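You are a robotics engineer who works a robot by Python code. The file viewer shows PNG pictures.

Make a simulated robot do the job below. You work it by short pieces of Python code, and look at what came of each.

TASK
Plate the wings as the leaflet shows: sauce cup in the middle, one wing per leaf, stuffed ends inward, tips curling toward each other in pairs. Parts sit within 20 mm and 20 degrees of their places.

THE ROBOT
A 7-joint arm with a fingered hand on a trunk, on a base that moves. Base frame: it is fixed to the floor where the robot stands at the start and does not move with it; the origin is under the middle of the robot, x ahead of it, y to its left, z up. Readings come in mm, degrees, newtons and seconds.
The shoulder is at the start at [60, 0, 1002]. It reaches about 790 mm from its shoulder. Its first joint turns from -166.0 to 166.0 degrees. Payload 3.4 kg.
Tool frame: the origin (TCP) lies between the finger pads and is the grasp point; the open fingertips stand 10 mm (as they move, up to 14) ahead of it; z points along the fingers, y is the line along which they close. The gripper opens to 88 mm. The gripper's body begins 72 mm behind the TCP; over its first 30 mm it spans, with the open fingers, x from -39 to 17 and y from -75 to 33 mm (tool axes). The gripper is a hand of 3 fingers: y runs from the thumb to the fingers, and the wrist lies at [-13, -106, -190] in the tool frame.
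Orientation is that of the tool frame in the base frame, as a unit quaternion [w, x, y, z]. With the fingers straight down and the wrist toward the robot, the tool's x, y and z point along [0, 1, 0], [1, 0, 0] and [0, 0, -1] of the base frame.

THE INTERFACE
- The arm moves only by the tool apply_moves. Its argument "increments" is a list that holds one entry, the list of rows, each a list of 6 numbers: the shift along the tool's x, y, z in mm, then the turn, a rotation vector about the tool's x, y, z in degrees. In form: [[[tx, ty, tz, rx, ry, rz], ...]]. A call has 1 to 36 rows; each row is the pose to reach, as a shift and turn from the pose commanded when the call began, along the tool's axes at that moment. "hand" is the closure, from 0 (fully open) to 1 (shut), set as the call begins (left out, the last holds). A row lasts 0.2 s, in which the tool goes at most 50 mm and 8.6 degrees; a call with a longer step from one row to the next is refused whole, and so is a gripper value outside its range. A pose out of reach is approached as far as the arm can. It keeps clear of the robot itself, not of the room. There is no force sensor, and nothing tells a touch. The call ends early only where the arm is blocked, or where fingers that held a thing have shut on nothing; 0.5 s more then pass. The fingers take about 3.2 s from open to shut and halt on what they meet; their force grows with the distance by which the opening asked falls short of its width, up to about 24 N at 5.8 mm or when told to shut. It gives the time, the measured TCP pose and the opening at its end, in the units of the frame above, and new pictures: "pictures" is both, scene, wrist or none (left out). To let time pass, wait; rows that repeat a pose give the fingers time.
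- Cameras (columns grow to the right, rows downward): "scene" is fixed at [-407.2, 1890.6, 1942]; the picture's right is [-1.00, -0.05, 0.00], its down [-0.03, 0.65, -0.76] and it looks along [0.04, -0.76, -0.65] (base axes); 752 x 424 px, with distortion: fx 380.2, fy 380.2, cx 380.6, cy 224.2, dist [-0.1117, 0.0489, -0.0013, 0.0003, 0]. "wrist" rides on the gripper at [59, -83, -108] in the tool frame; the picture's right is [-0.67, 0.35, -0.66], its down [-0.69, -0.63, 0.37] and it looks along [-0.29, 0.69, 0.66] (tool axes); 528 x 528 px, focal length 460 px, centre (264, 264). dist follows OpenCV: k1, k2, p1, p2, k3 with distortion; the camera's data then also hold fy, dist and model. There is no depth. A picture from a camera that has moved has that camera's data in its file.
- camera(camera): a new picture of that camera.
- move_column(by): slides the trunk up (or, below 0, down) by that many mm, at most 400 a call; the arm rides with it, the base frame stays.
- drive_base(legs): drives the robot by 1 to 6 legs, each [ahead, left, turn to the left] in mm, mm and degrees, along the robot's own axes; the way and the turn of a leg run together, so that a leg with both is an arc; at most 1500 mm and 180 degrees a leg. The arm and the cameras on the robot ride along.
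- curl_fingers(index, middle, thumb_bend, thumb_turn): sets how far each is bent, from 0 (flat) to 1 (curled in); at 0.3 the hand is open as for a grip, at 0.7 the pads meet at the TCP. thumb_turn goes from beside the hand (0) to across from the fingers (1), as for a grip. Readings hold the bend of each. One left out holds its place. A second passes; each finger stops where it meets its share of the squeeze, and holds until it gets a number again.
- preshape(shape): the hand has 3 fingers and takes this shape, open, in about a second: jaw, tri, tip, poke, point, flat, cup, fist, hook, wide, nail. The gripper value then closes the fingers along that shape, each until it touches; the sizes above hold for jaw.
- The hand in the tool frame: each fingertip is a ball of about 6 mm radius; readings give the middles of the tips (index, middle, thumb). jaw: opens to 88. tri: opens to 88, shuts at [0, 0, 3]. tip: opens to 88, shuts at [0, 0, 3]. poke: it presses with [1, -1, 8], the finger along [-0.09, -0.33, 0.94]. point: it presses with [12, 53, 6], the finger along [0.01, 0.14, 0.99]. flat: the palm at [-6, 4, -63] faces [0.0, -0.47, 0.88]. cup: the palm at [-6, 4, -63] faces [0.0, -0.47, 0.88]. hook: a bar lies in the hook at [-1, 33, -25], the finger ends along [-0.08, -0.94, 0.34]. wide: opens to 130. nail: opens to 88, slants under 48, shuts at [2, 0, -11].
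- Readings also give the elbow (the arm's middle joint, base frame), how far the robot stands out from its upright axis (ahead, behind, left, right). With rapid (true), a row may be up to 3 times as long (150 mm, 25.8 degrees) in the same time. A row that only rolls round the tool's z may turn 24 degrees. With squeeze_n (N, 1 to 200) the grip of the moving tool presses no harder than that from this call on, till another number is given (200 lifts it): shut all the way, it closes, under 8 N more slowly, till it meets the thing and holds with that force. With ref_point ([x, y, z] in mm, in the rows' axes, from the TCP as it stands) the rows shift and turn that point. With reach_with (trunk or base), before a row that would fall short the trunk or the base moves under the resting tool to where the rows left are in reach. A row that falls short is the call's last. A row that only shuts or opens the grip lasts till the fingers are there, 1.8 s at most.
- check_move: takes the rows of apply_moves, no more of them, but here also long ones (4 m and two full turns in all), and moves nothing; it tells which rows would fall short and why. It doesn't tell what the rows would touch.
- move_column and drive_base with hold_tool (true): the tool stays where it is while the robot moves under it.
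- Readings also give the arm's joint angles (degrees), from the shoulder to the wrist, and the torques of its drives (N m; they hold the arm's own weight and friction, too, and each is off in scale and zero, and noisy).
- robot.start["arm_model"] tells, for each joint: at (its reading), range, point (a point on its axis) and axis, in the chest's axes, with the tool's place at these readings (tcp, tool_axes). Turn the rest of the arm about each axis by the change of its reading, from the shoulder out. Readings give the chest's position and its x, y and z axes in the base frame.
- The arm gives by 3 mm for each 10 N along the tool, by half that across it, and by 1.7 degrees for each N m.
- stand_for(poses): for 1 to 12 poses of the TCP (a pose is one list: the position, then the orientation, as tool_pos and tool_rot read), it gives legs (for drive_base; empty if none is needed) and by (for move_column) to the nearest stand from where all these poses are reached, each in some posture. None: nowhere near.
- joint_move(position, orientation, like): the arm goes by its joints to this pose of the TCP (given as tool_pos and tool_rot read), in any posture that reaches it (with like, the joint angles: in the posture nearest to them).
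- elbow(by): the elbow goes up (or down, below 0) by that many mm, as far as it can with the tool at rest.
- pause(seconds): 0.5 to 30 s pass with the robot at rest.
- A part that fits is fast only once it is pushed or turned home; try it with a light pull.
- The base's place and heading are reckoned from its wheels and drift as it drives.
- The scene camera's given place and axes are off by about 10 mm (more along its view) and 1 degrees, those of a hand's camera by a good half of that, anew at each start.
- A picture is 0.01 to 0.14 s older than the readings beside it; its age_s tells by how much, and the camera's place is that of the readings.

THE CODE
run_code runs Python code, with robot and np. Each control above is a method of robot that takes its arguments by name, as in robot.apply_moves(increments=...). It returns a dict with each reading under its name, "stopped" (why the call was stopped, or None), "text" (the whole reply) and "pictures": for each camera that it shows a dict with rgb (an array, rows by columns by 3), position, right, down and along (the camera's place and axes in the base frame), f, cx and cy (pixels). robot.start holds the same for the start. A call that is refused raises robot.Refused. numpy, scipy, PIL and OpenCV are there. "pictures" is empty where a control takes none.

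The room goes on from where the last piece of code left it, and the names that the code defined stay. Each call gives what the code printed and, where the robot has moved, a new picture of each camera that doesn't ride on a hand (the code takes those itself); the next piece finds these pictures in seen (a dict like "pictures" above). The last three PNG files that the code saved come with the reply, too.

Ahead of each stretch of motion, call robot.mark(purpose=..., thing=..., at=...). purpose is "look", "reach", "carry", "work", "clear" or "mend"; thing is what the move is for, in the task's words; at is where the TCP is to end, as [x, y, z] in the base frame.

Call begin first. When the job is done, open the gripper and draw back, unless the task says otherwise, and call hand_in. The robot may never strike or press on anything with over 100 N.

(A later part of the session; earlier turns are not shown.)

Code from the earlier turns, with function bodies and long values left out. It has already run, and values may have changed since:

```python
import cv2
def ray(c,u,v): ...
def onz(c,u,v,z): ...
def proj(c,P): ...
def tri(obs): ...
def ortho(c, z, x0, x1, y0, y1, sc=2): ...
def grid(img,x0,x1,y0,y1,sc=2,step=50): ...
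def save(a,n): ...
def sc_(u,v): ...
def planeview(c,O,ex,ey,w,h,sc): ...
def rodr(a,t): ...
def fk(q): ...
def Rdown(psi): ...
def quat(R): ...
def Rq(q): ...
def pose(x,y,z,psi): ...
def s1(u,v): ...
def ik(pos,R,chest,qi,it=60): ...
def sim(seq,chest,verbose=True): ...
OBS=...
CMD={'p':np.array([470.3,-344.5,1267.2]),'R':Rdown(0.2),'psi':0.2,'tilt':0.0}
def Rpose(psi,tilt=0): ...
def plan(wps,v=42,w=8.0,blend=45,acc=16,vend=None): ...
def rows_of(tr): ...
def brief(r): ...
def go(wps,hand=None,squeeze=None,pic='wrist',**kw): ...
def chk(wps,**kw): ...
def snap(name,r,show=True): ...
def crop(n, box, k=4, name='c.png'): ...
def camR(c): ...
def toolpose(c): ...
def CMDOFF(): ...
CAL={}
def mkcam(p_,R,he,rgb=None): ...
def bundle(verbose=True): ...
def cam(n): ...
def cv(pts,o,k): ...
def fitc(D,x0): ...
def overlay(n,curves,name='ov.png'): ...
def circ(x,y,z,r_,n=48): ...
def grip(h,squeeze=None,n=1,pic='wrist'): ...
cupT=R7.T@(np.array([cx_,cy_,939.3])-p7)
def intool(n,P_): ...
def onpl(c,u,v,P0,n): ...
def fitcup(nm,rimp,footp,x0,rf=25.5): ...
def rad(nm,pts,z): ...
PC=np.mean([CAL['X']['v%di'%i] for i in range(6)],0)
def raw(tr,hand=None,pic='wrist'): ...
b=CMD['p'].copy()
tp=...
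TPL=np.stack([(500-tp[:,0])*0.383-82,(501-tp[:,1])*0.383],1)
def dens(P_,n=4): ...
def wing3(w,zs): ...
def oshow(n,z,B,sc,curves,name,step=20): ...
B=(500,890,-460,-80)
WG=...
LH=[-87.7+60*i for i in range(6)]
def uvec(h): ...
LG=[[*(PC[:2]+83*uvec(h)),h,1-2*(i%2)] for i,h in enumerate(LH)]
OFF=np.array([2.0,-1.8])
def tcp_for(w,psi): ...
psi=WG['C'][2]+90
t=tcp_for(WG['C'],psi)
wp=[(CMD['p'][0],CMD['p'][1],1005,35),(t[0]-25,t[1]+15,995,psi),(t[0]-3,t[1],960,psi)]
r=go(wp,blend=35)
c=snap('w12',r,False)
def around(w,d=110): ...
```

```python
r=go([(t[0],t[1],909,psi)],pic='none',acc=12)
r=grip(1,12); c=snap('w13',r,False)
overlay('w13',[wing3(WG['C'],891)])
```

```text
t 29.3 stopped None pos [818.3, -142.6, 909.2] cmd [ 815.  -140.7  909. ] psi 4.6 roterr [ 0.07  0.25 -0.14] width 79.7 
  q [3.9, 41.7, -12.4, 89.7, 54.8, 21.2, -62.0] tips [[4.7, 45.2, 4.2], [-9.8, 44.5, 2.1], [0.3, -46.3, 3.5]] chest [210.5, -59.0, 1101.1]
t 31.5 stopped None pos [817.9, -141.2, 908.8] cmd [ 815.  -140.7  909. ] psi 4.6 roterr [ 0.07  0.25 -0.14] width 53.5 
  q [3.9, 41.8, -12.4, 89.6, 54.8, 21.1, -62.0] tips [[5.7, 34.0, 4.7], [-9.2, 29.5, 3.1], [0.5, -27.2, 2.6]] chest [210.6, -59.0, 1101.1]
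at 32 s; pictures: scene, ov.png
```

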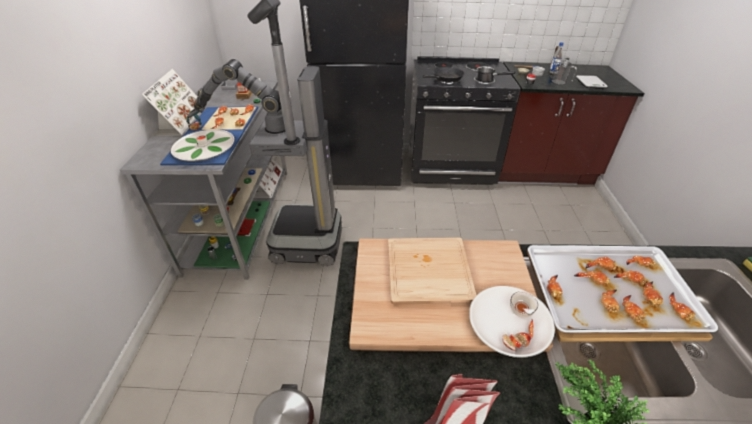

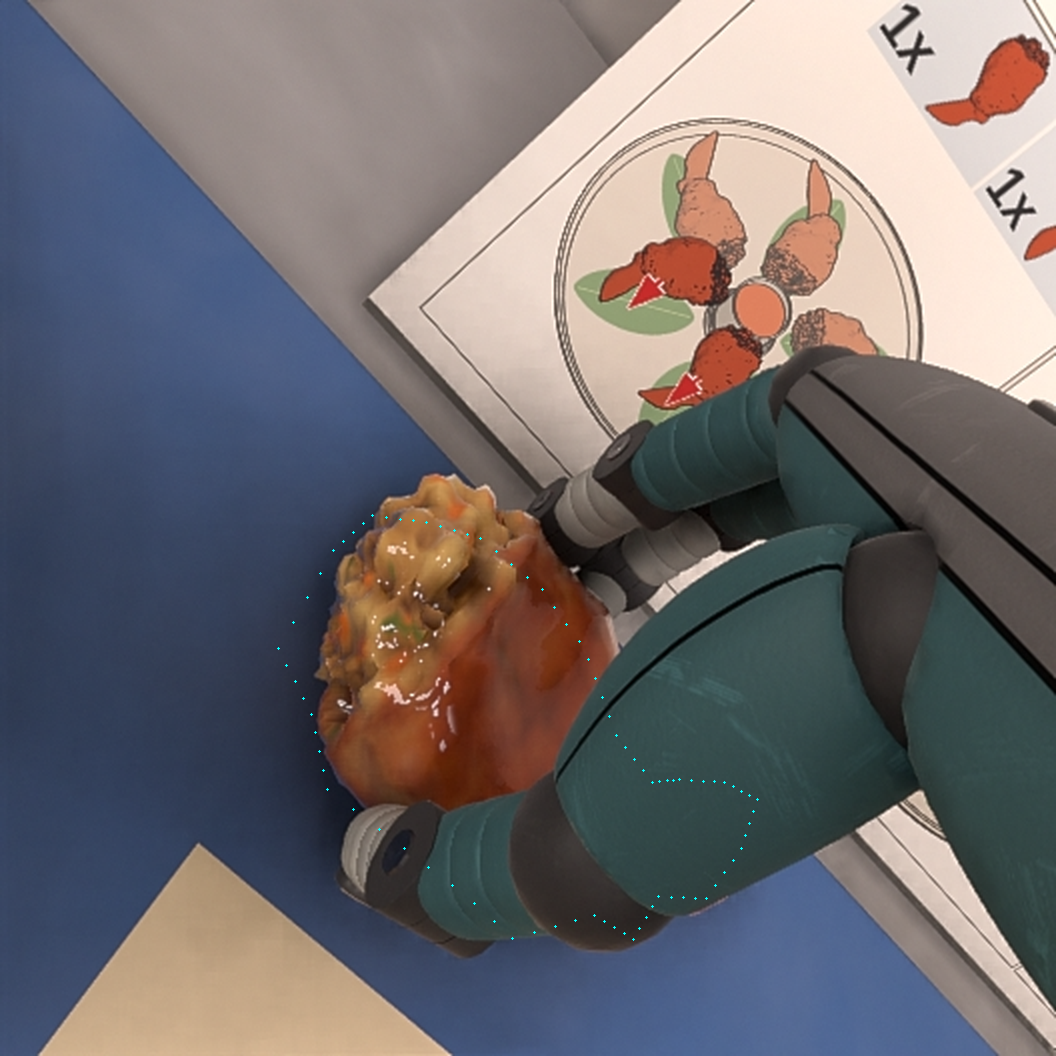

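```python
OFF=np.array([2.4,-1.8])
psi=LH[0]+90+2; t=tcp_for(LG[0],psi)-2*uvec(psi)
robot.mark(purpose='carry',thing='wing 1 (curls left)',at=[float(t[0]),float(t[1]),919])
r=go([(CMD['p'][0]-2,CMD['p'][1],975,CMD['psi']),(t[0]+8,t[1]-10,975,psi),(t[0],t[1],942,psi)],v=36,acc=11,blend=35); c=snap('w14',r,False)
overlay('w14',[circ(PC[0],PC[1],947.5,26.7,24)]+[CAL['X'][k] for k in ['v0i','v1i','v2i','v4i','v5i','v1o','v0o']])
```

```text
t 35.0 stopped None pos [680.0, -6.8, 942.9] cmd [678.4  -4.5 942. ] psi 4.3 roterr [-0.08 -0.08  0.16] width 52.8 
  q [-20.9, 11.4, -15.6, 129.8, 37.8, 2.7, -34.8] tips [[5.7, 34.0, 4.7], [-8.9, 30.3, 3.4], [0.3, -28.2, 1.9]] chest [210.2, -58.8, 1101.1]
at 35 s; pictures: scene, ov.png
```

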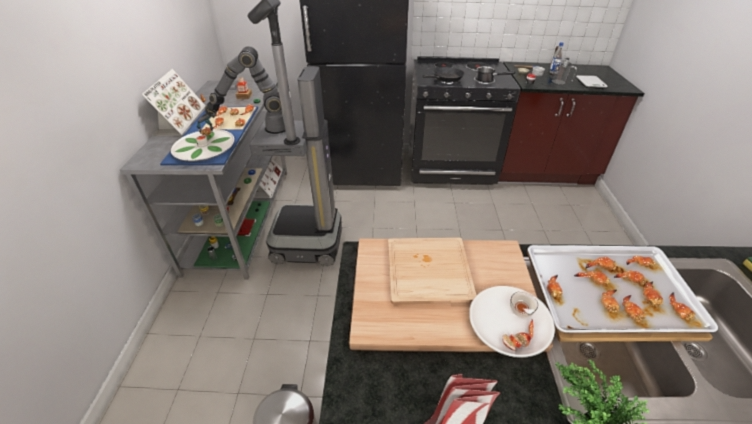

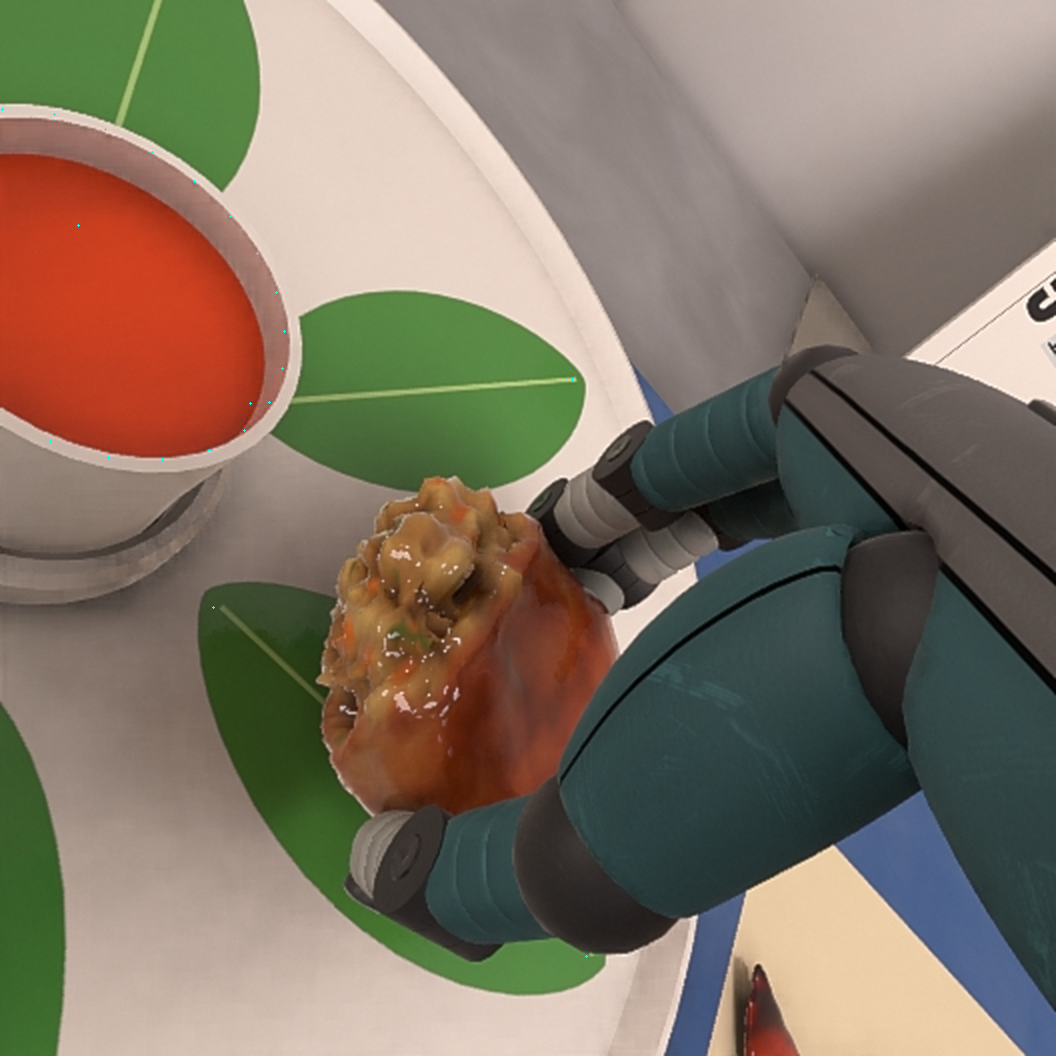

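```python
r=go([(t[0]+0.5,t[1],918.5,psi)],pic='none',v=14,acc=7); print(r['joint torques'])
robot.mark(purpose='clear',thing='wing 1 (curls left)',at=[float(t[0]),float(t[1]),985])
r=grip(0.12); c=snap('w15',r,False)
overlay('w15',[wing3(LG[0],900)])
b=CMD['p']; tb=tcp_for(WG['B'],9); t1=tcp_for(LG[1],-117.7)
for tl in (0,10,15,20):
    print(tl); chk([(b[0],b[1],985,psi),(*tb,980,9,tl),(*tb,910,9,tl),(*tb,985,9,tl),(*t1,985,-117.7,tl),(*t1,919,-117.7,tl)],blend=5)
```

```text
t 36.1 stopped None pos [681.2, -6.7, 918.8] cmd [678.9  -4.5 918.5] psi 4.3 roterr [-0.08 -0.08  0.16] width 52.8 
  q [-2.0, 15.5, 4.0, 129.8, 37.8, -2.9, -37.1] tips [[5.7, 34.0, 4.7], [-8.9, 30.3, 3.4], [0.3, -28.2, 1.9]] chest [210.2, -58.7, 1101.2]
[0.37, -6.16, 0.01, -3.85, -0.06, -0.43, 0.09]
t 37.7 stopped None pos [681.2, -6.7, 919.0] cmd [678.9  -4.5 918.5] psi 4.3 roterr [-0.08 -0.08  0.16] width 80.7 
  q [-1.9, 15.5, 4.1, 129.8, 37.8, -2.9, -37.0] tips [[5.3, 48.4, 3.6], [-8.7, 44.9, 3.8], [0.1, -46.7, 3.0]] chest [210.2, -58.8, 1101.1]
0
30 every row is in reach
fingertips at the last pose, as now bent (base frame): [[737.0, -8.0, 916.0], [726.0, 1.0, 915.0], [777.0, 78.0, 916.0]]
10
30 every row is in reach
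fingertips at the last pose, as now bent (base frame): [[738.0, -8.0, 917.0], [727.0, 1.0, 914.0], [777.0, 77.0, 916.0]]
15
30 every row is in reach
fingertips at the last pose, as now bent (base frame): [[738.0, -8.0, 918.0], [728.0, 1.0, 913.0], [777.0, 77.0, 916.0]]
20
30 every row is in reach
fingertips at the last pose, as now bent (base frame): [[738.0, -8.0, 918.0], [728.0, 0.0, 912.0], [778.0, 77.0, 916.0]]
at 38 s; pictures: scene, ov.png
```

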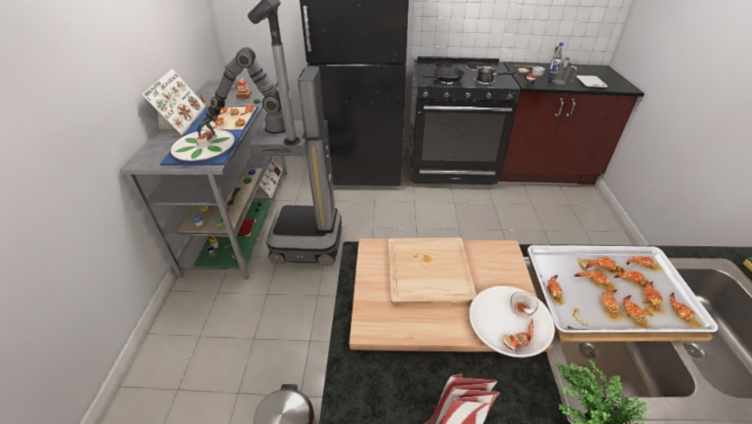

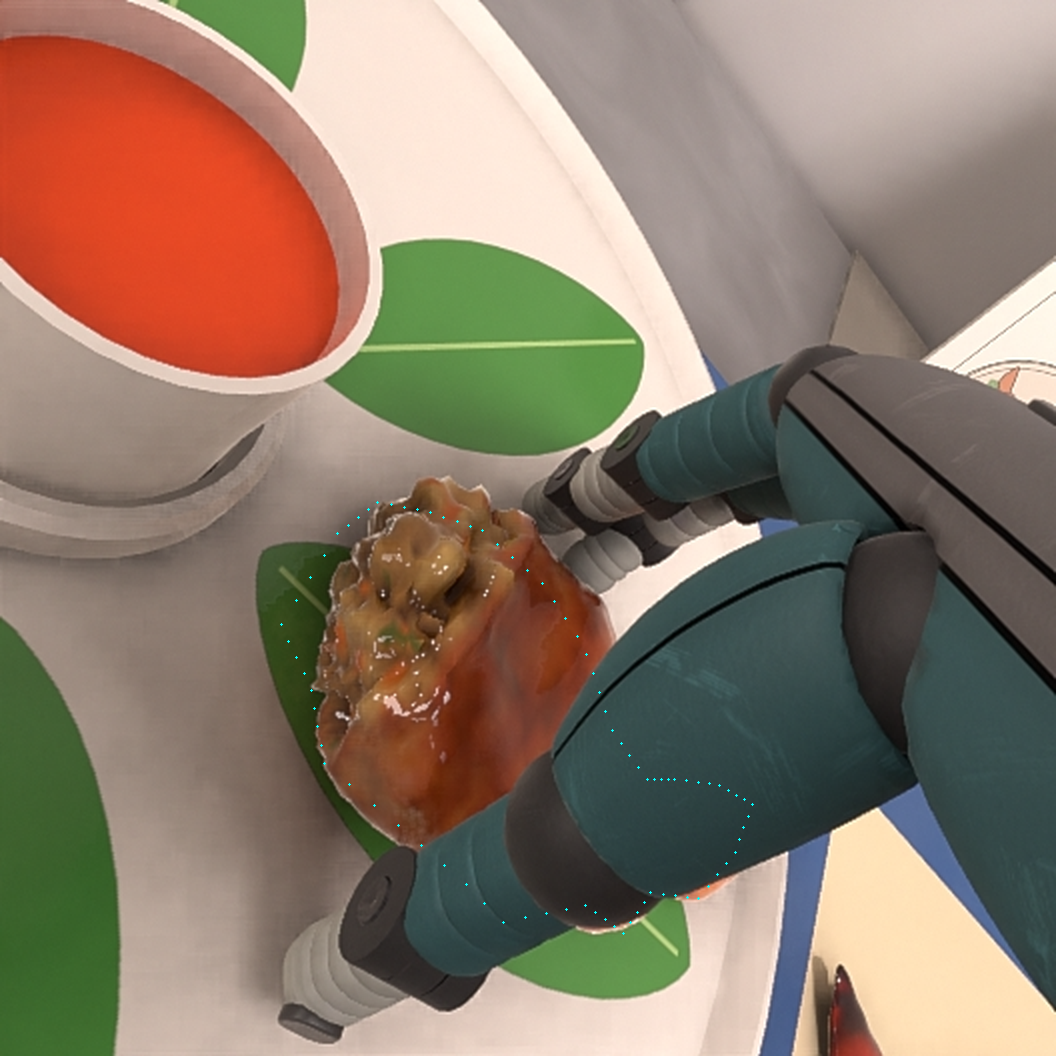

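```python
def tcp_for(w,psi): return np.array(w[:2])-1.0*uvec(w[2])+1.5*Rdown(psi)[:2,0]-OFF
b=CMD['p'].copy(); p0=CMD['psi']; psi=9; t=tcp_for(WG['B'],psi)
robot.mark(purpose='reach',thing='wing 2 (curls right)',at=[float(t[0]),float(t[1]),910])
r=go([(b[0],b[1],985,p0),(t[0]-3,t[1]+8,990,psi,10),(t[0]-2,t[1],968,psi,10)],blend=35); c=snap('w16',r,False)
overlay('w16',[wing3(WG['B'],892)])
oshow('w16',910,around(WG['B']),4,[wing3(WG['B'],892),wing3(LG[0],902)],'o1.png')
```

```text
t 40.0 stopped None pos [691.3, -209.2, 968.3] cmd [ 689.  -207.7  968. ] psi 9.0 roterr [ 0.02 -0.2  -0.15] width 80.7 
  q [4.6, 25.4, -33.1, 109.2, 69.2, 47.5, -87.2] tips [[5.1, 46.7, 3.9], [-8.7, 44.9, 3.8], [0.1, -46.7, 3.0]] chest [210.2, -59.1, 1101.3]
at 40 s; pictures: scene, ov.png, o1.png
```

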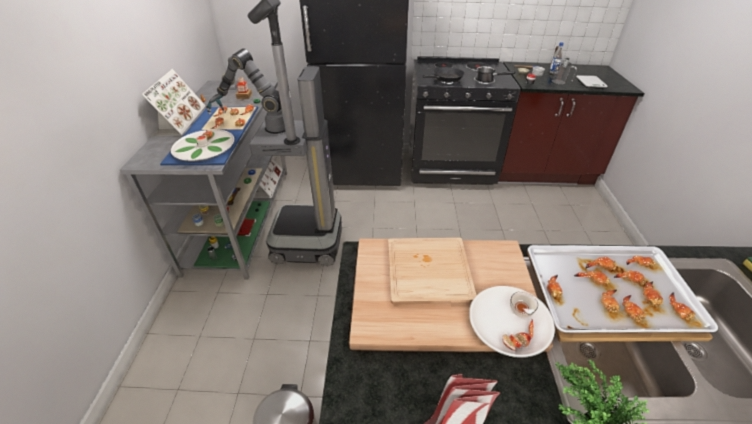

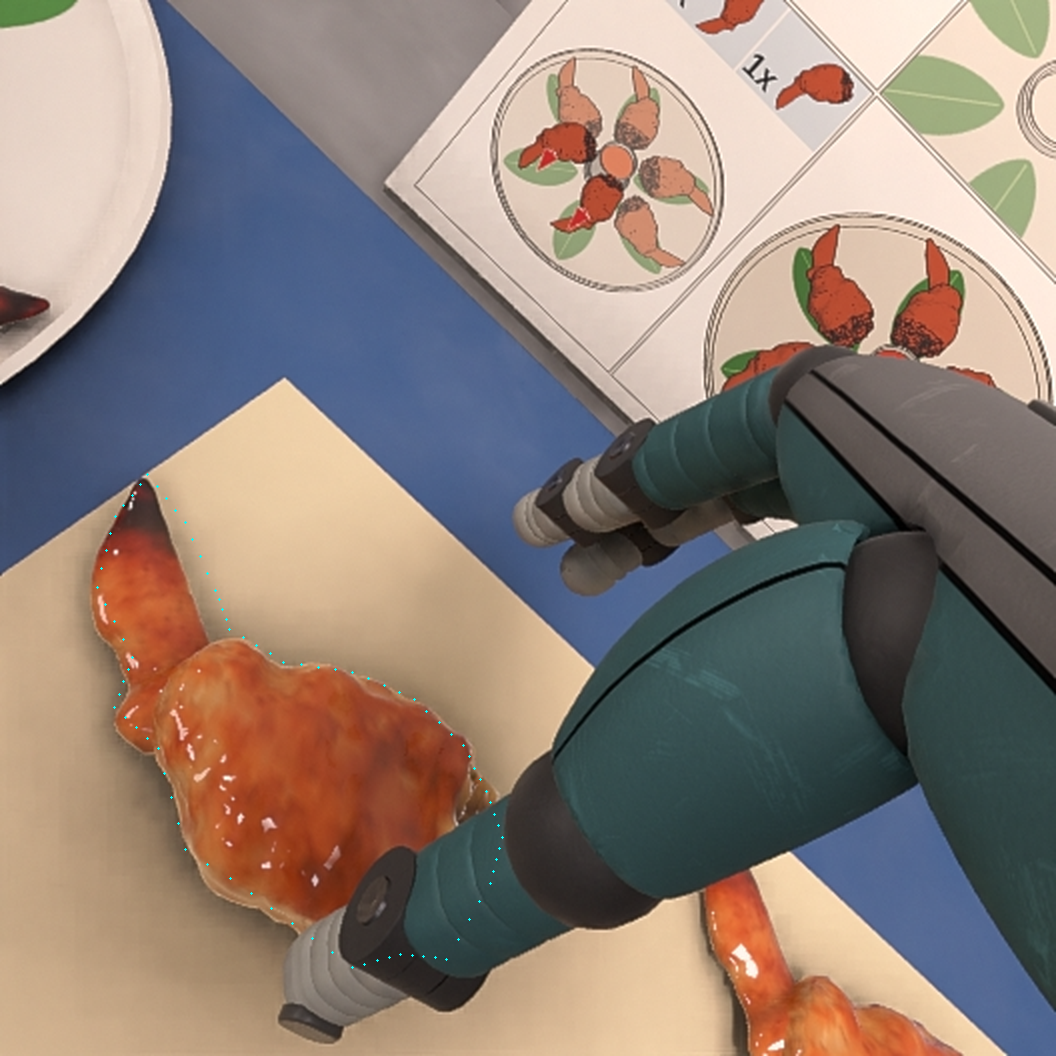

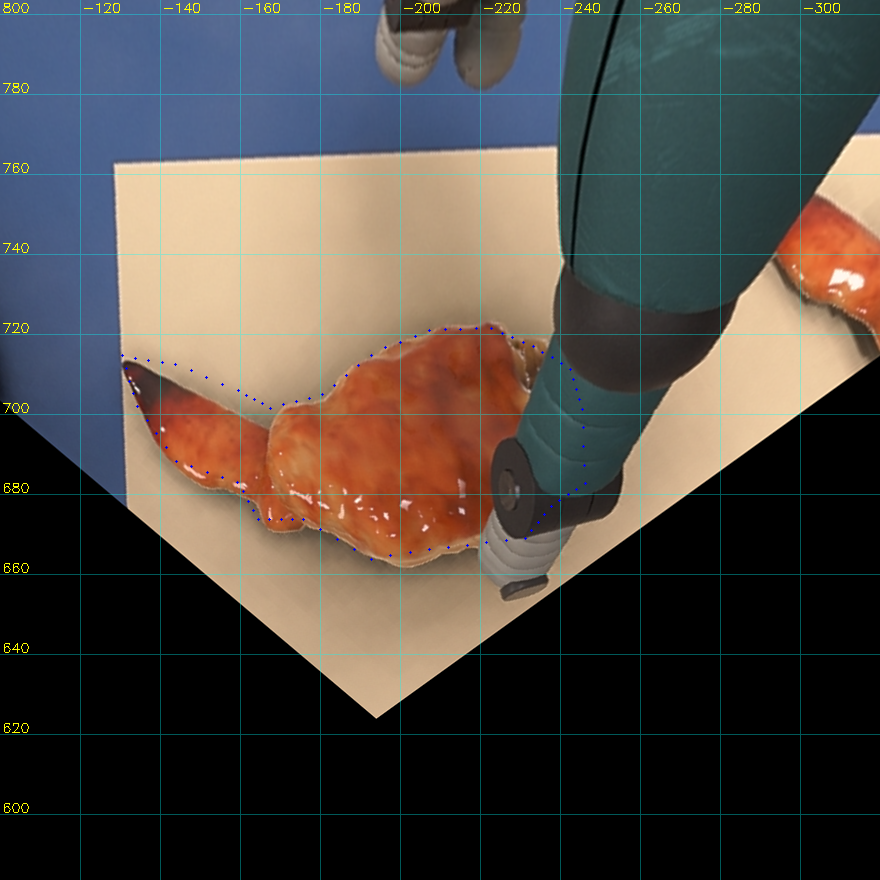

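```python
def tipof(w): 
    a=uvec(w[2]); return np.array(w[:2])+TPL[10,0]*a+TPL[10,1]*w[3]*np.array([-a[1],a[0]])
print('wing1 tip',onz(cam('w16'),25,152.5,907),'target',tipof(LG[0]))
r=go([(t[0]-0.5,t[1],909.5,psi,10)],pic='none',acc=12)
r=grip(1,12); c=snap('w17',r,False)
overlay('w17',[wing3(WG['B'],892)])
```

```text
wing1 tip [730.34512464 -84.17369372 907.        ] target [727.3291496  -82.59195491]
t 41.9 stopped None pos [693.1, -210.0, 910.8] cmd [ 690.5 -207.7  909.5] psi 9.0 roterr [ 0.02 -0.19 -0.31] width 80.7 
  q [9.0, 33.5, -27.9, 109.8, 79.7, 44.4, -98.5] tips [[5.1, 46.7, 3.9], [-8.7, 44.9, 3.8], [0.1, -46.7, 3.0]] chest [210.3, -59.2, 1101.3]
t 44.1 stopped None pos [693.1, -210.0, 910.6] cmd [ 690.5 -207.7  909.5] psi 9.0 roterr [ 0.02 -0.2  -0.15] width 45.5 
  q [9.0, 33.5, -27.9, 109.8, 79.7, 44.4, -98.6] tips [[4.9, 28.3, 3.3], [-9.0, 29.0, 3.6], [0.0, -29.9, 3.3]] chest [210.3, -59.2, 1101.3]
at 44 s; pictures: scene, ov.png
```

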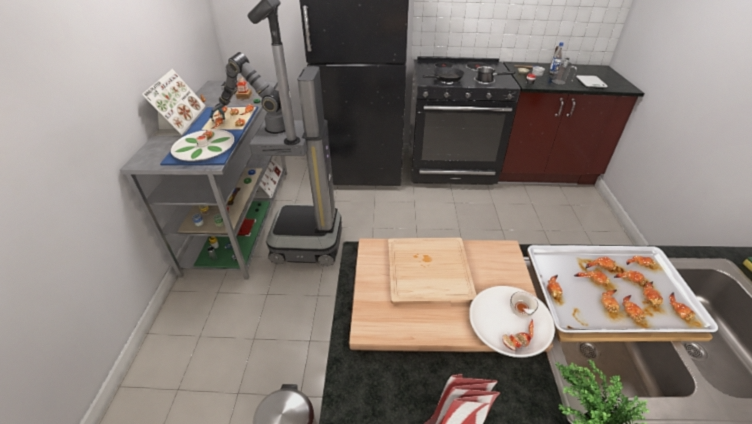

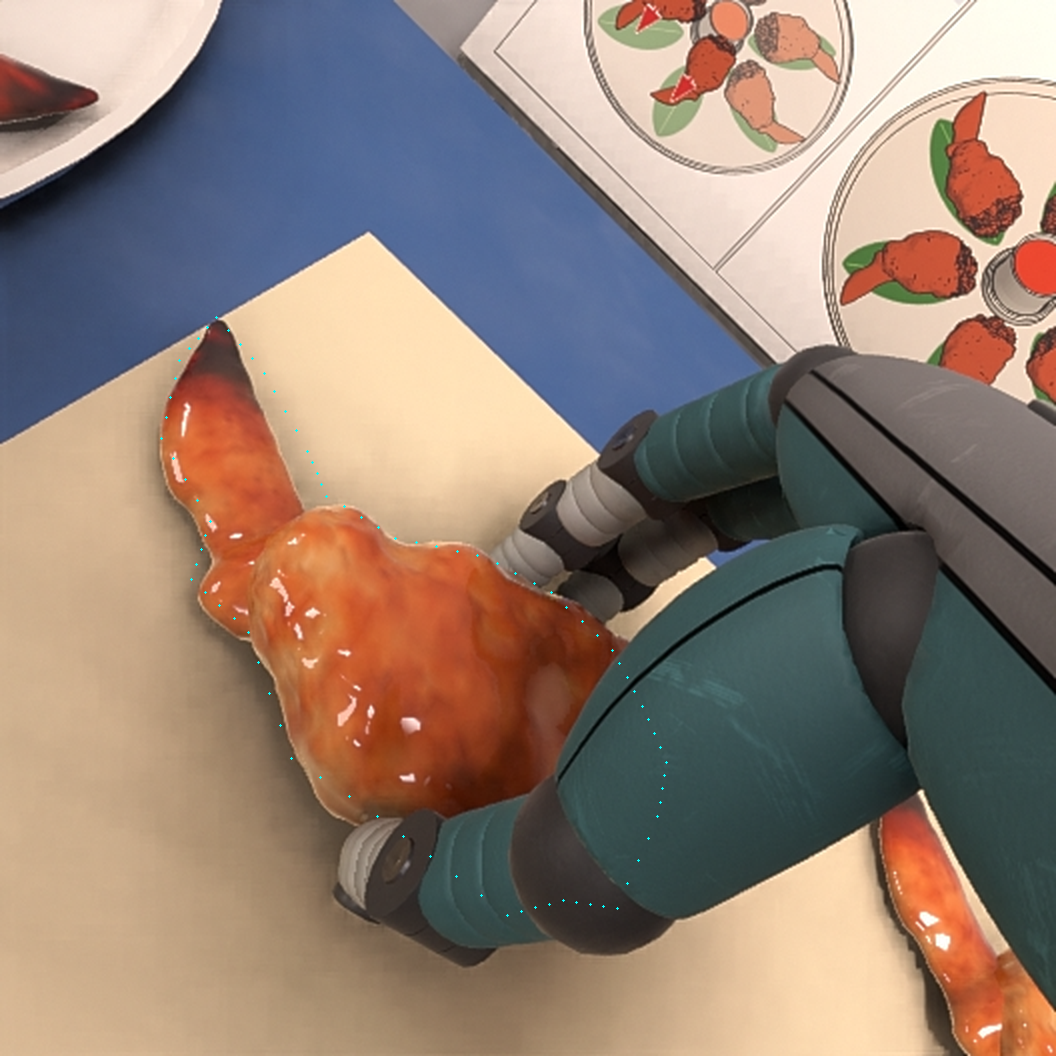

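```python
def held(n,w,zs):
    c=cam(n); return (wing3(w,zs)-c['p'])@c['R']
HW=held('w17',WG['B'],892)
b=CMD['p'].copy(); psi=LH[1]-90; t=tcp_for(LG[1],psi)
wp=[(b[0],b[1],985,4,10),(t[0],t[1]-4,985,psi+2,10),(t[0],t[1],950,psi,10)]
chk(wp,v=36,acc=11,blend=30)
robot.mark(purpose='carry',thing='wing 2 (curls right)',at=[float(t[0]),float(t[1]),920])
r=go(wp,v=36,acc=11,blend=30); c=snap('w18',r,False)
VE=[np.r_[PC[:2]+rr*uvec(h),PC[2]] for h in LH for rr in (45.5,152.7)]
overlay('w18',[intool('w18',HW),wing3(LG[0],902)]+VE)
oshow('w18',918,(600,880,-140,140),3.5,[wing3(LG[0],902)],'o1.png')
```

```text
21 every row is in reach
fingertips at the last pose, as now bent (base frame): [[745.0, 11.0, 948.0], [733.0, 16.0, 946.0], [769.0, 64.0, 947.0]]
t 49.6 stopped None pos [753.5, 37.5, 951.8] cmd [751.1  39.3 950. ] psi -117.7 roterr [-0.04 -0.15 -0.17] width 45.1 
  q [-53.5, 81.9, -83.6, 55.9, 42.4, 97.5, 117.3] tips [[4.9, 28.3, 3.3], [-10.9, 28.5, 4.0], [0.0, -29.9, 3.3]] chest [211.1, -59.6, 1101.0]
at 50 s; pictures: scene, ov.png, o1.png
```

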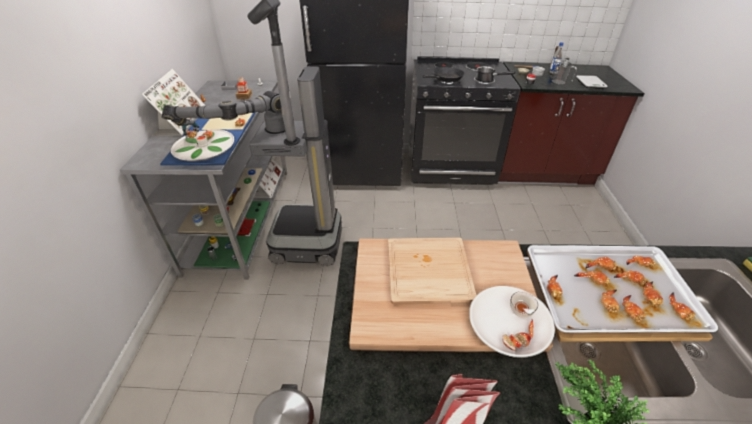

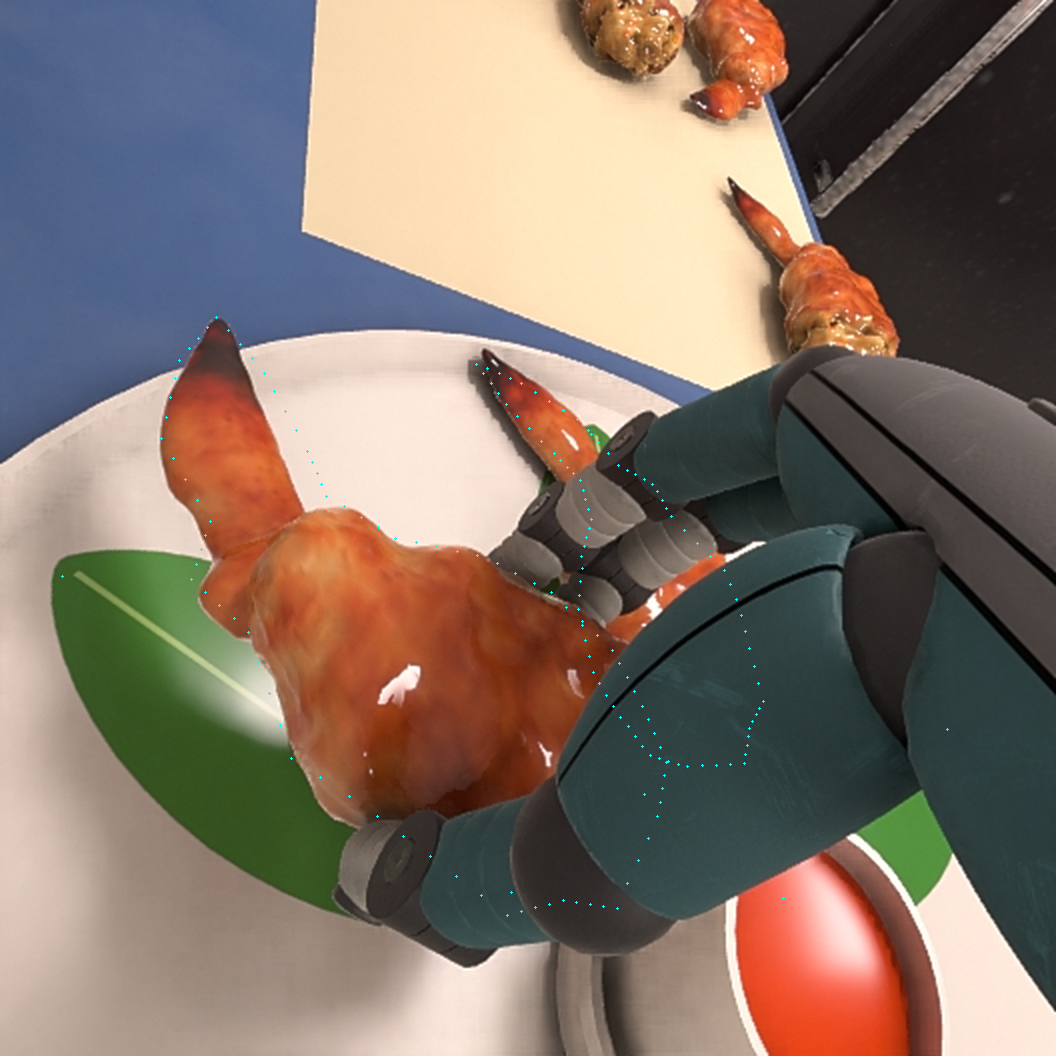

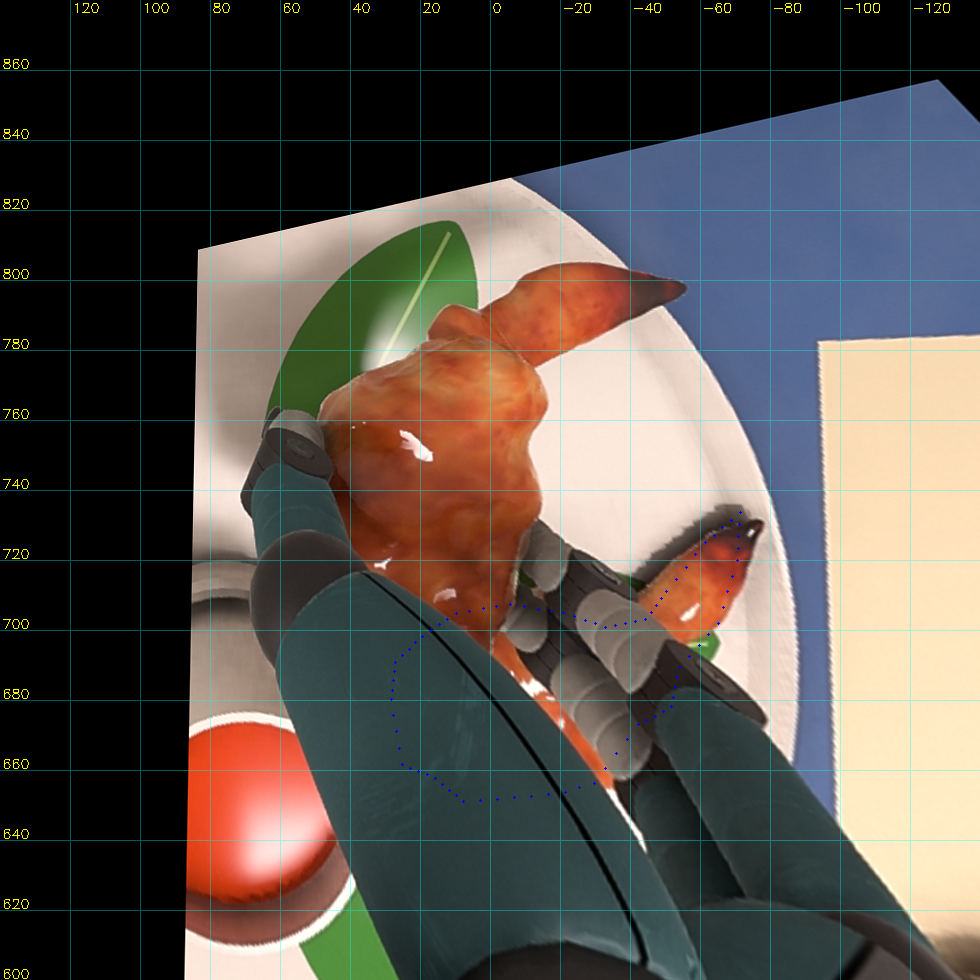

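```python
OBS['v1o']['w18']=(75,573); OBS['bFL']['w18']=(302,232); OBS['tipA']['w18']=(730,177); OBS['tipF']['w18']=(690,97)
OBS['v1o']['w14']=(576,380); OBS['v0i']['w14']=(221,606); OBS['tipB']['w14']=(758,964)
OBS['v1o']['w15']=(635,342); OBS['v0i']['w15']=(281,568); OBS['v0o']['w15']=(677,954); OBS['tipB']['w15']=(840,965)
OBS['tipB']['w16']=(143,477); OBS['bFL']['w16']=(285,377); OBS['lfT1']['w16']=(611,372); OBS['bFL']['w17']=(369,232); OBS['lfT1']['w17']=(716,271)
OBS['bFL']['w12']=(89,864); OBS['lfT1']['w12']=(565,663); OBS['lfT2']['w12']=(860,965); OBS['bFL']['w13']=(198,843)
OBS['tip1']={'w16':(50,305),'w17':(99,97),'w18':(484,349)}
bundle()
PC=np.mean([CAL['X']['v%di'%i] for i in range(6)],0); print(PC,cam('w18')['p'],CMD['p'])
for i in range(4): d=CAL['X']['v%do'%i]-PC; print(np.degrees(np.arctan2(d[1],d[0])),np.linalg.norm(d))
```

```text
he [-0.69 -0.   -6.62 -0.16 -0.08 -0.44] sd [0.46 0.49 0.69 0.08 0.09 0.07] odo [0.39 0.32 0.1 ] zb 894.4 0.9 rms 0.36700564155510146
[[ 0.13 -0.2   0.09 -0.01  0.04 -0.02]
 [-0.12  0.21  0.05  0.    0.    0.02]
 [ 0.09 -0.23 -0.61 -0.02  0.03 -0.03]
 [-0.09 -0.32  0.13 -0.02 -0.   -0.01]
 [-0.33  0.55 -0.2   0.01  0.    0.01]
 [ 0.02 -0.19 -0.1   0.   -0.   -0.01]
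 [ 0.21 -0.19  0.2  -0.   -0.   -0.  ]
 [-0.06 -0.18 -0.04  0.01 -0.   -0.01]
 [ 0.34  0.05  0.27  0.01 -0.03  0.02]
 [ 0.58 -0.38  0.03  0.    0.   -0.02]
 [-0.16 -0.13 -0.35 -0.02  0.04 -0.  ]
 [-0.23  0.23 -0.19  0.01  0.    0.01]
 [ 0.25  0.18  0.04  0.   -0.   -0.  ]
 [-0.75  0.21 -0.41  0.02 -0.01 -0.  ]
 [-0.07  0.04  0.06 -0.   -0.01  0.  ]
 [-0.2  -0.16  0.63  0.   -0.01 -0.03]
 [ 0.16  0.39 -0.05 -0.01 -0.03  0.04]
 [ 0.22  0.15  0.44 -0.03  0.    0.03]]
bNL [ 517.9 -133.4  894.4] [0.1, 0.2]
bFL [ 776.9 -122.9  894.4] [1.5, 0.4, 1.0, 1.0, 0.8, 0.3, 0.4, 0.2, 0.1]
bNR [ 531.1 -453.2  894.4] [0.5, 0.2, 0.2]
matFR [ 867.4 -448.9  902.3] [2.6, 0.5, 1.9]
lfTR [1056.5 -486.8 1146.6] [0.7, 0.9, 0.3]
tipA [ 585.8 -267.5  901.7] [0.3, 0.6, 0.5]
tipB [ 718.  -127.5  901.9] [1.4, 0.4, 0.6, 0.3, 0.2]
tipC [ 863.5 -219.5  898.3] [1.2, 0.9, 0.7, 0.3, 0.8]
tipD [ 773.3 -297.2  900.9] [0.6, 0.7, 0.3, 0.2, 0.2]
tipE [ 692.  -413.   904.7] [0.6, 0.4]
tipF [ 600.  -319.1  901.1] [0.2, 0.4, 0.3, 0.2]
lfcup [ 935.2 -409.6  942.7] [0.3, 0.7, 0.5, 0.2, 0.4]
lfBL [887.2 -77.5 886.8] [0.5, 0.4, 1.1, 0.9]
lfT1 [ 896.7 -186.9  892.6] [2.2, 3.2, 0.9, 0.8, 0.7, 0.4, 1.2, 1.2, 0.6]
lfT2 [ 905.5 -338.2  892.1] [0.7, 1.7, 2.0, 1.3, 0.1, 0.2, 0.3, 0.3]
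bFR [ 788.8 -441.9  894.4] [0.0]
lfT3 [ 954.5 -330.1 1009.9] [0.2, 0.7]
v0i [680.6  30.6 904.5] [0.3, 0.5, 0.3, 0.4, 0.4, 0.3]
v0o [684.8 -75.9 904.6] [0.6, 0.9, 0.3, 0.2]
v1i [719.1  54.8 904.6] [0.0]
v2i [717.6 100.4 904.6] [0.0]
v2o [807.8 157.5 904.6] [0.6, 0.9, 0.6]
v3i [676.8 121.3 904.6] [0.6, 0.4, 0.0]
v1o [813.7   5.  904.6] [1.0, 1.0, 0.5, 0.7, 0.4]
v3o [672.6 228.4 904.6] [0.6, 0.6]
v4i [638.3  97.4 904.6] [0.3, 0.2]
v5i [640.2  51.5 904.6] [0.6, 0.6]
matFL [850.9 264.  893.6] [0.1, 0.3, 0.2]
tabFL [1077.5  311.   877.7] [0.3, 0.5, 0.3]
tip1 [727.3 -85.8 911.6] [0.5, 0.4, 0.2]
[678.76942602  75.98879656 904.5767878 ] [753.52560757  37.50655612 951.25593233] [751.07921989  39.31525323 950.        ]
-87.7369412327346 152.051462776032
-27.740872777840522 152.41152807570447
32.290343321674044 152.6417616202681
92.30034565972582 152.5650811327438
at 50 s; pictures: none, as the robot has not moved
```

```python
LG=[[*(PC[:2]+82.5*uvec(h)),h,1-2*(i%2)] for i,h in enumerate(LH)]
VE=[np.r_[PC[:2]+rr*uvec(h),PC[2]] for h in LH for rr in (45.5,152.4)]
t=tcp_for(LG[1],psi)+1.0*uvec(psi)
r=go([(t[0],t[1],918.8,psi,10)],pic='none',v=16,acc=7); print(r['joint torques'])
robot.mark(purpose='clear',thing='wing 2 (curls right)',at=[float(t[0]),float(t[1]),990])
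r=grip(0.3); c=snap('w19',r,False)
overlay('w19',[wing3(LG[1],903),wing3(LG[0],903)]+VE)
WG.update({'A':[547.5,-187.5,-91.8,1],'D':[732,-373.5,89,-1],'E':[639.5,-340.5,-81,1],'F':[557,-396,88,-1]})
b=CMD['p']; ta=tcp_for(WG['A'],-181.8); t2=tcp_for(LG[2],-57.7)
chk([(b[0],b[1],995,psi,10),(*ta,990,-181.8,0),(*ta,910,-181.8,0),(*ta,990,-181.8,0),(*t2,990,-57.7,0),(*t2,919,-57.7,0)],blend=5)
```

```text
t 51.1 stopped None pos [751.7, 36.4, 920.3] cmd [749.4  38.3 918.8] psi -117.7 roterr [-0.12 -0.02 -0.19] width 45.1 
  q [-54.1, 84.3, -81.4, 57.6, 43.3, 94.2, 118.8] tips [[4.9, 28.3, 3.3], [-10.9, 28.5, 4.0], [0.0, -29.9, 3.3]] chest [211.1, -59.6, 1101.1]
[0.25, -10.36, -3.85, -1.09, -0.57, 0.11, 0.08]
t 52.3 stopped None pos [751.8, 36.4, 919.9] cmd [749.4  38.3 918.8] psi -117.7 roterr [-0.12 -0.02 -0.19] width 63.2 
  q [-54.1, 84.4, -81.3, 57.6, 43.3, 94.2, 118.8] tips [[4.9, 37.2, 3.6], [-9.0, 37.8, 3.8], [0.4, -38.2, 3.1]] chest [211.0, -59.6, 1101.1]
34 every row is in reach
fingertips at the last pose, as now bent (base frame): [[773.0, 92.0, 916.0], [761.0, 85.0, 915.0], [729.0, 153.0, 916.0]]
at 52 s; pictures: scene, ov.png
```

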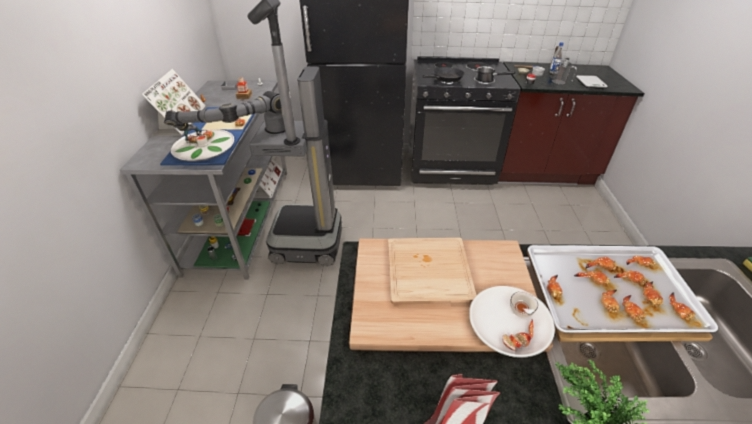

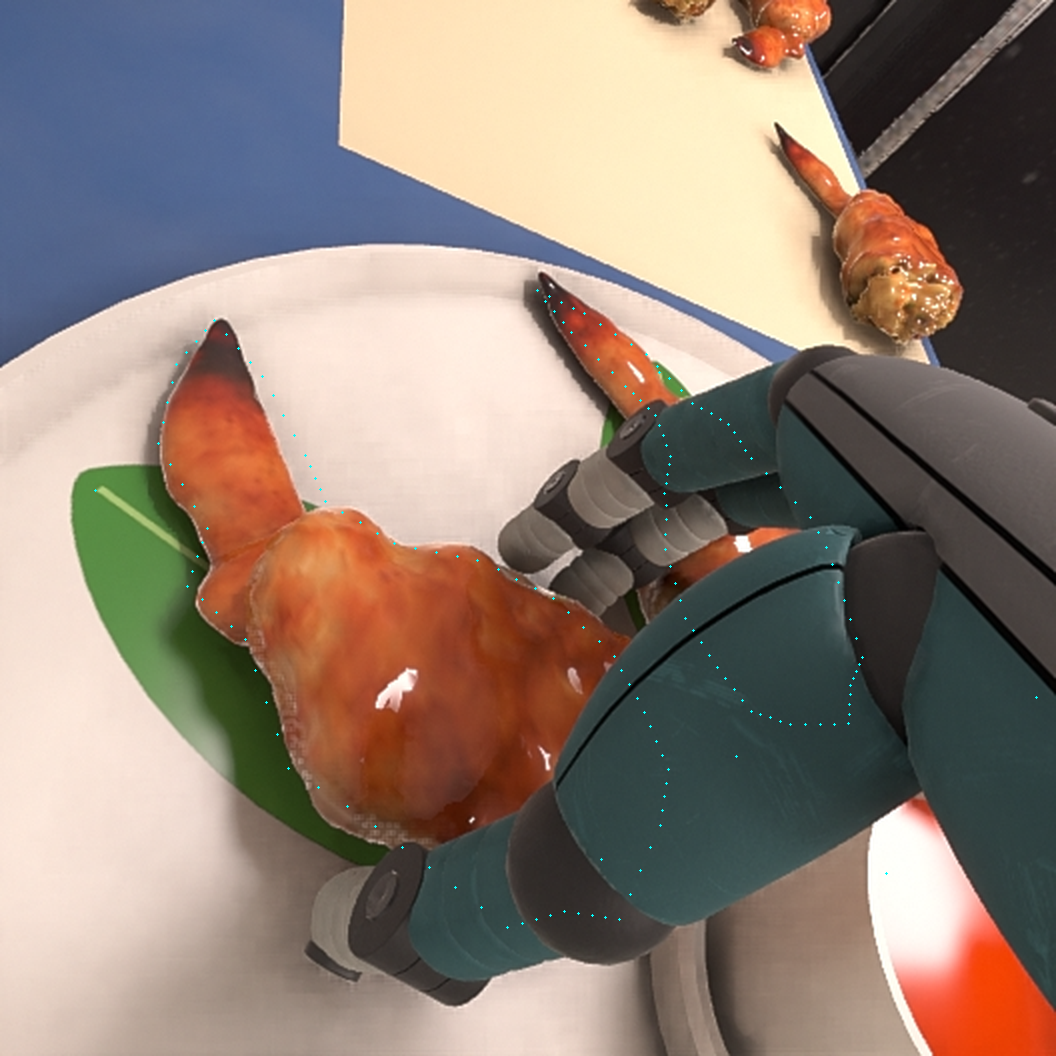

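```python
print(r['elbow'])
b=CMD['p'].copy(); p0=CMD['psi']; psi=WG['A'][2]-90; t=tcp_for(WG['A'],psi)
robot.mark(purpose='reach',thing='wing 3 (curls left)',at=[float(t[0]),float(t[1]),910])
r=go([(b[0],b[1],995,p0,10),(t[0]+8,t[1]+8,995,psi,0),(t[0]+1,t[1],970,psi,0)],blend=35); c=snap('w20',r,False); print(r['elbow'])
overlay('w20',[wing3(WG['A'],893),CAL['X']['tipA'],CAL['X']['bNL']])
oshow('w20',911,around(WG['A']),4,[wing3(WG['A'],893)],'o1.png')
```

```text
[448.3, 130.0, 1123.0]
t 55.5 stopped None pos [547.2, -189.4, 970.0] cmd [ 546.1 -186.2  970. ] psi -181.8 roterr [-0.08 -0.24 -0.14] width 63.2 
  q [-40.9, 66.3, -84.7, 104.8, 36.9, 99.2, 121.8] tips [[4.9, 37.2, 3.6], [-9.0, 37.8, 3.8], [0.4, -38.2, 3.1]] chest [210.8, -58.0, 1102.3]
[474.1, 72.5, 1204.5]
at 55 s; pictures: scene, ov.png, o1.png
```

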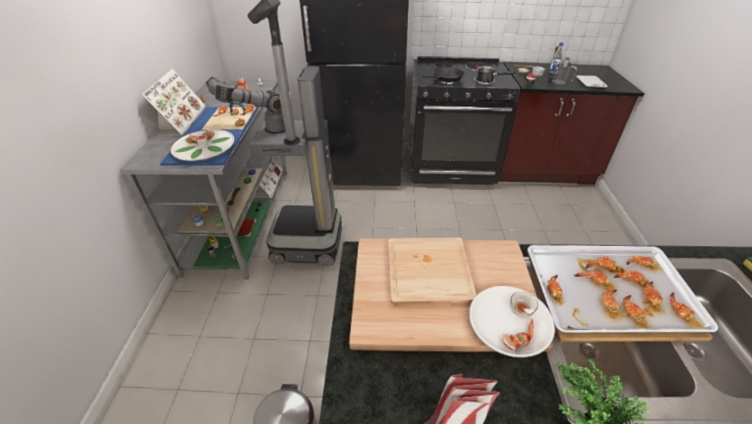

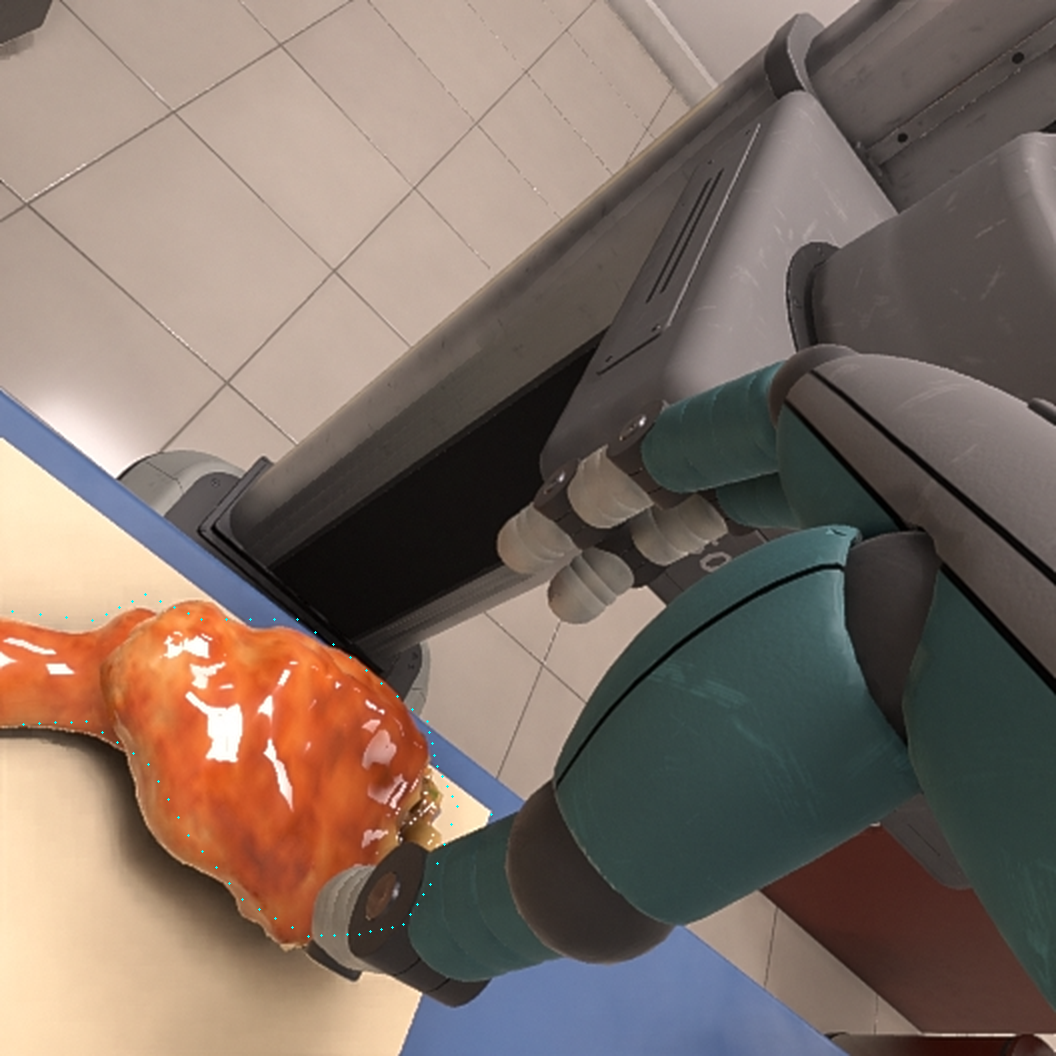

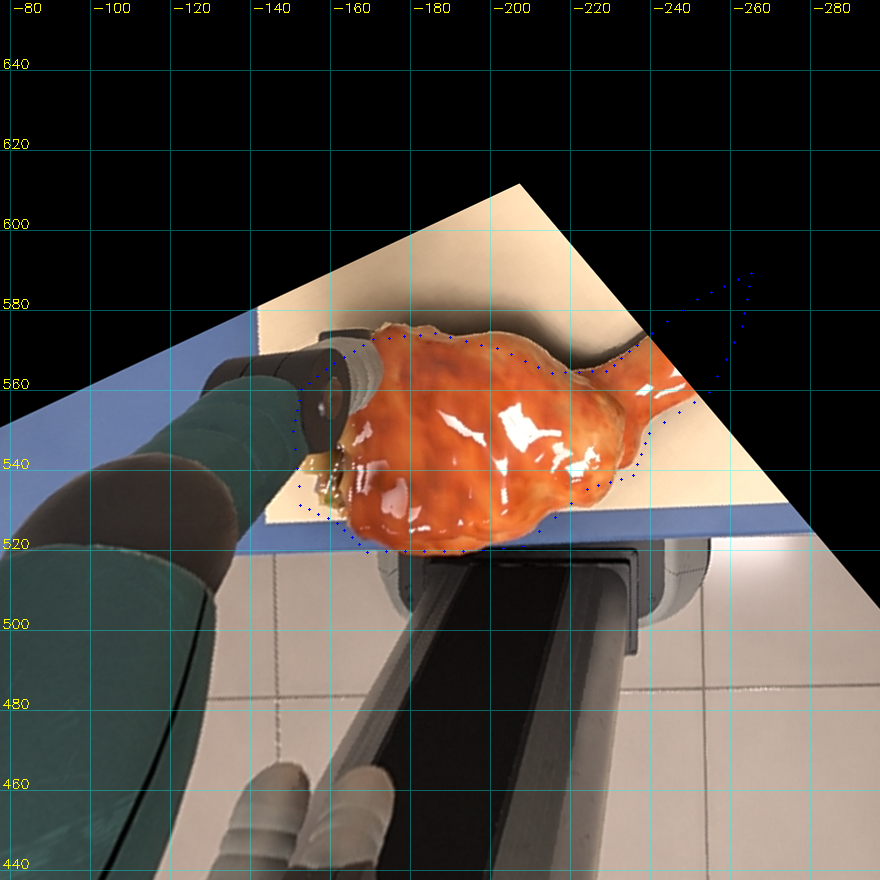

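```python
WG['A'][0]+=0.7
r=go([(t[0]+1.2,t[1]+0.5,910,psi,0)],hand=0.12,pic='none',acc=9)
r=grip(1,12); c=snap('w21',r,False)
overlay('w21',[wing3(WG['A'],893),CAL['X']['tipA']])
```

```text
t 57.0 stopped None pos [548.3, -187.7, 910.2] cmd [ 546.3 -185.7  910. ] psi -181.8 roterr [-0.16 -0.16 -0.14] width 78.6 
  q [-39.1, 70.6, -77.3, 105.9, 42.8, 93.0, 123.7] tips [[4.6, 45.1, 3.7], [-8.7, 45.3, 4.1], [-0.1, -46.3, 3.2]] chest [210.8, -58.0, 1102.3]
t 59.2 stopped None pos [548.3, -187.7, 910.1] cmd [ 546.3 -185.7  910. ] psi -181.8 roterr [-0.16 -0.16 -0.14] width 46.6 
  q [-39.1, 70.6, -77.3, 106.0, 42.8, 93.0, 123.7] tips [[5.5, 27.5, 4.3], [-9.9, 26.8, 3.7], [0.3, -31.8, 2.6]] chest [210.8, -58.0, 1102.3]
at 59 s; pictures: scene, ov.png
```

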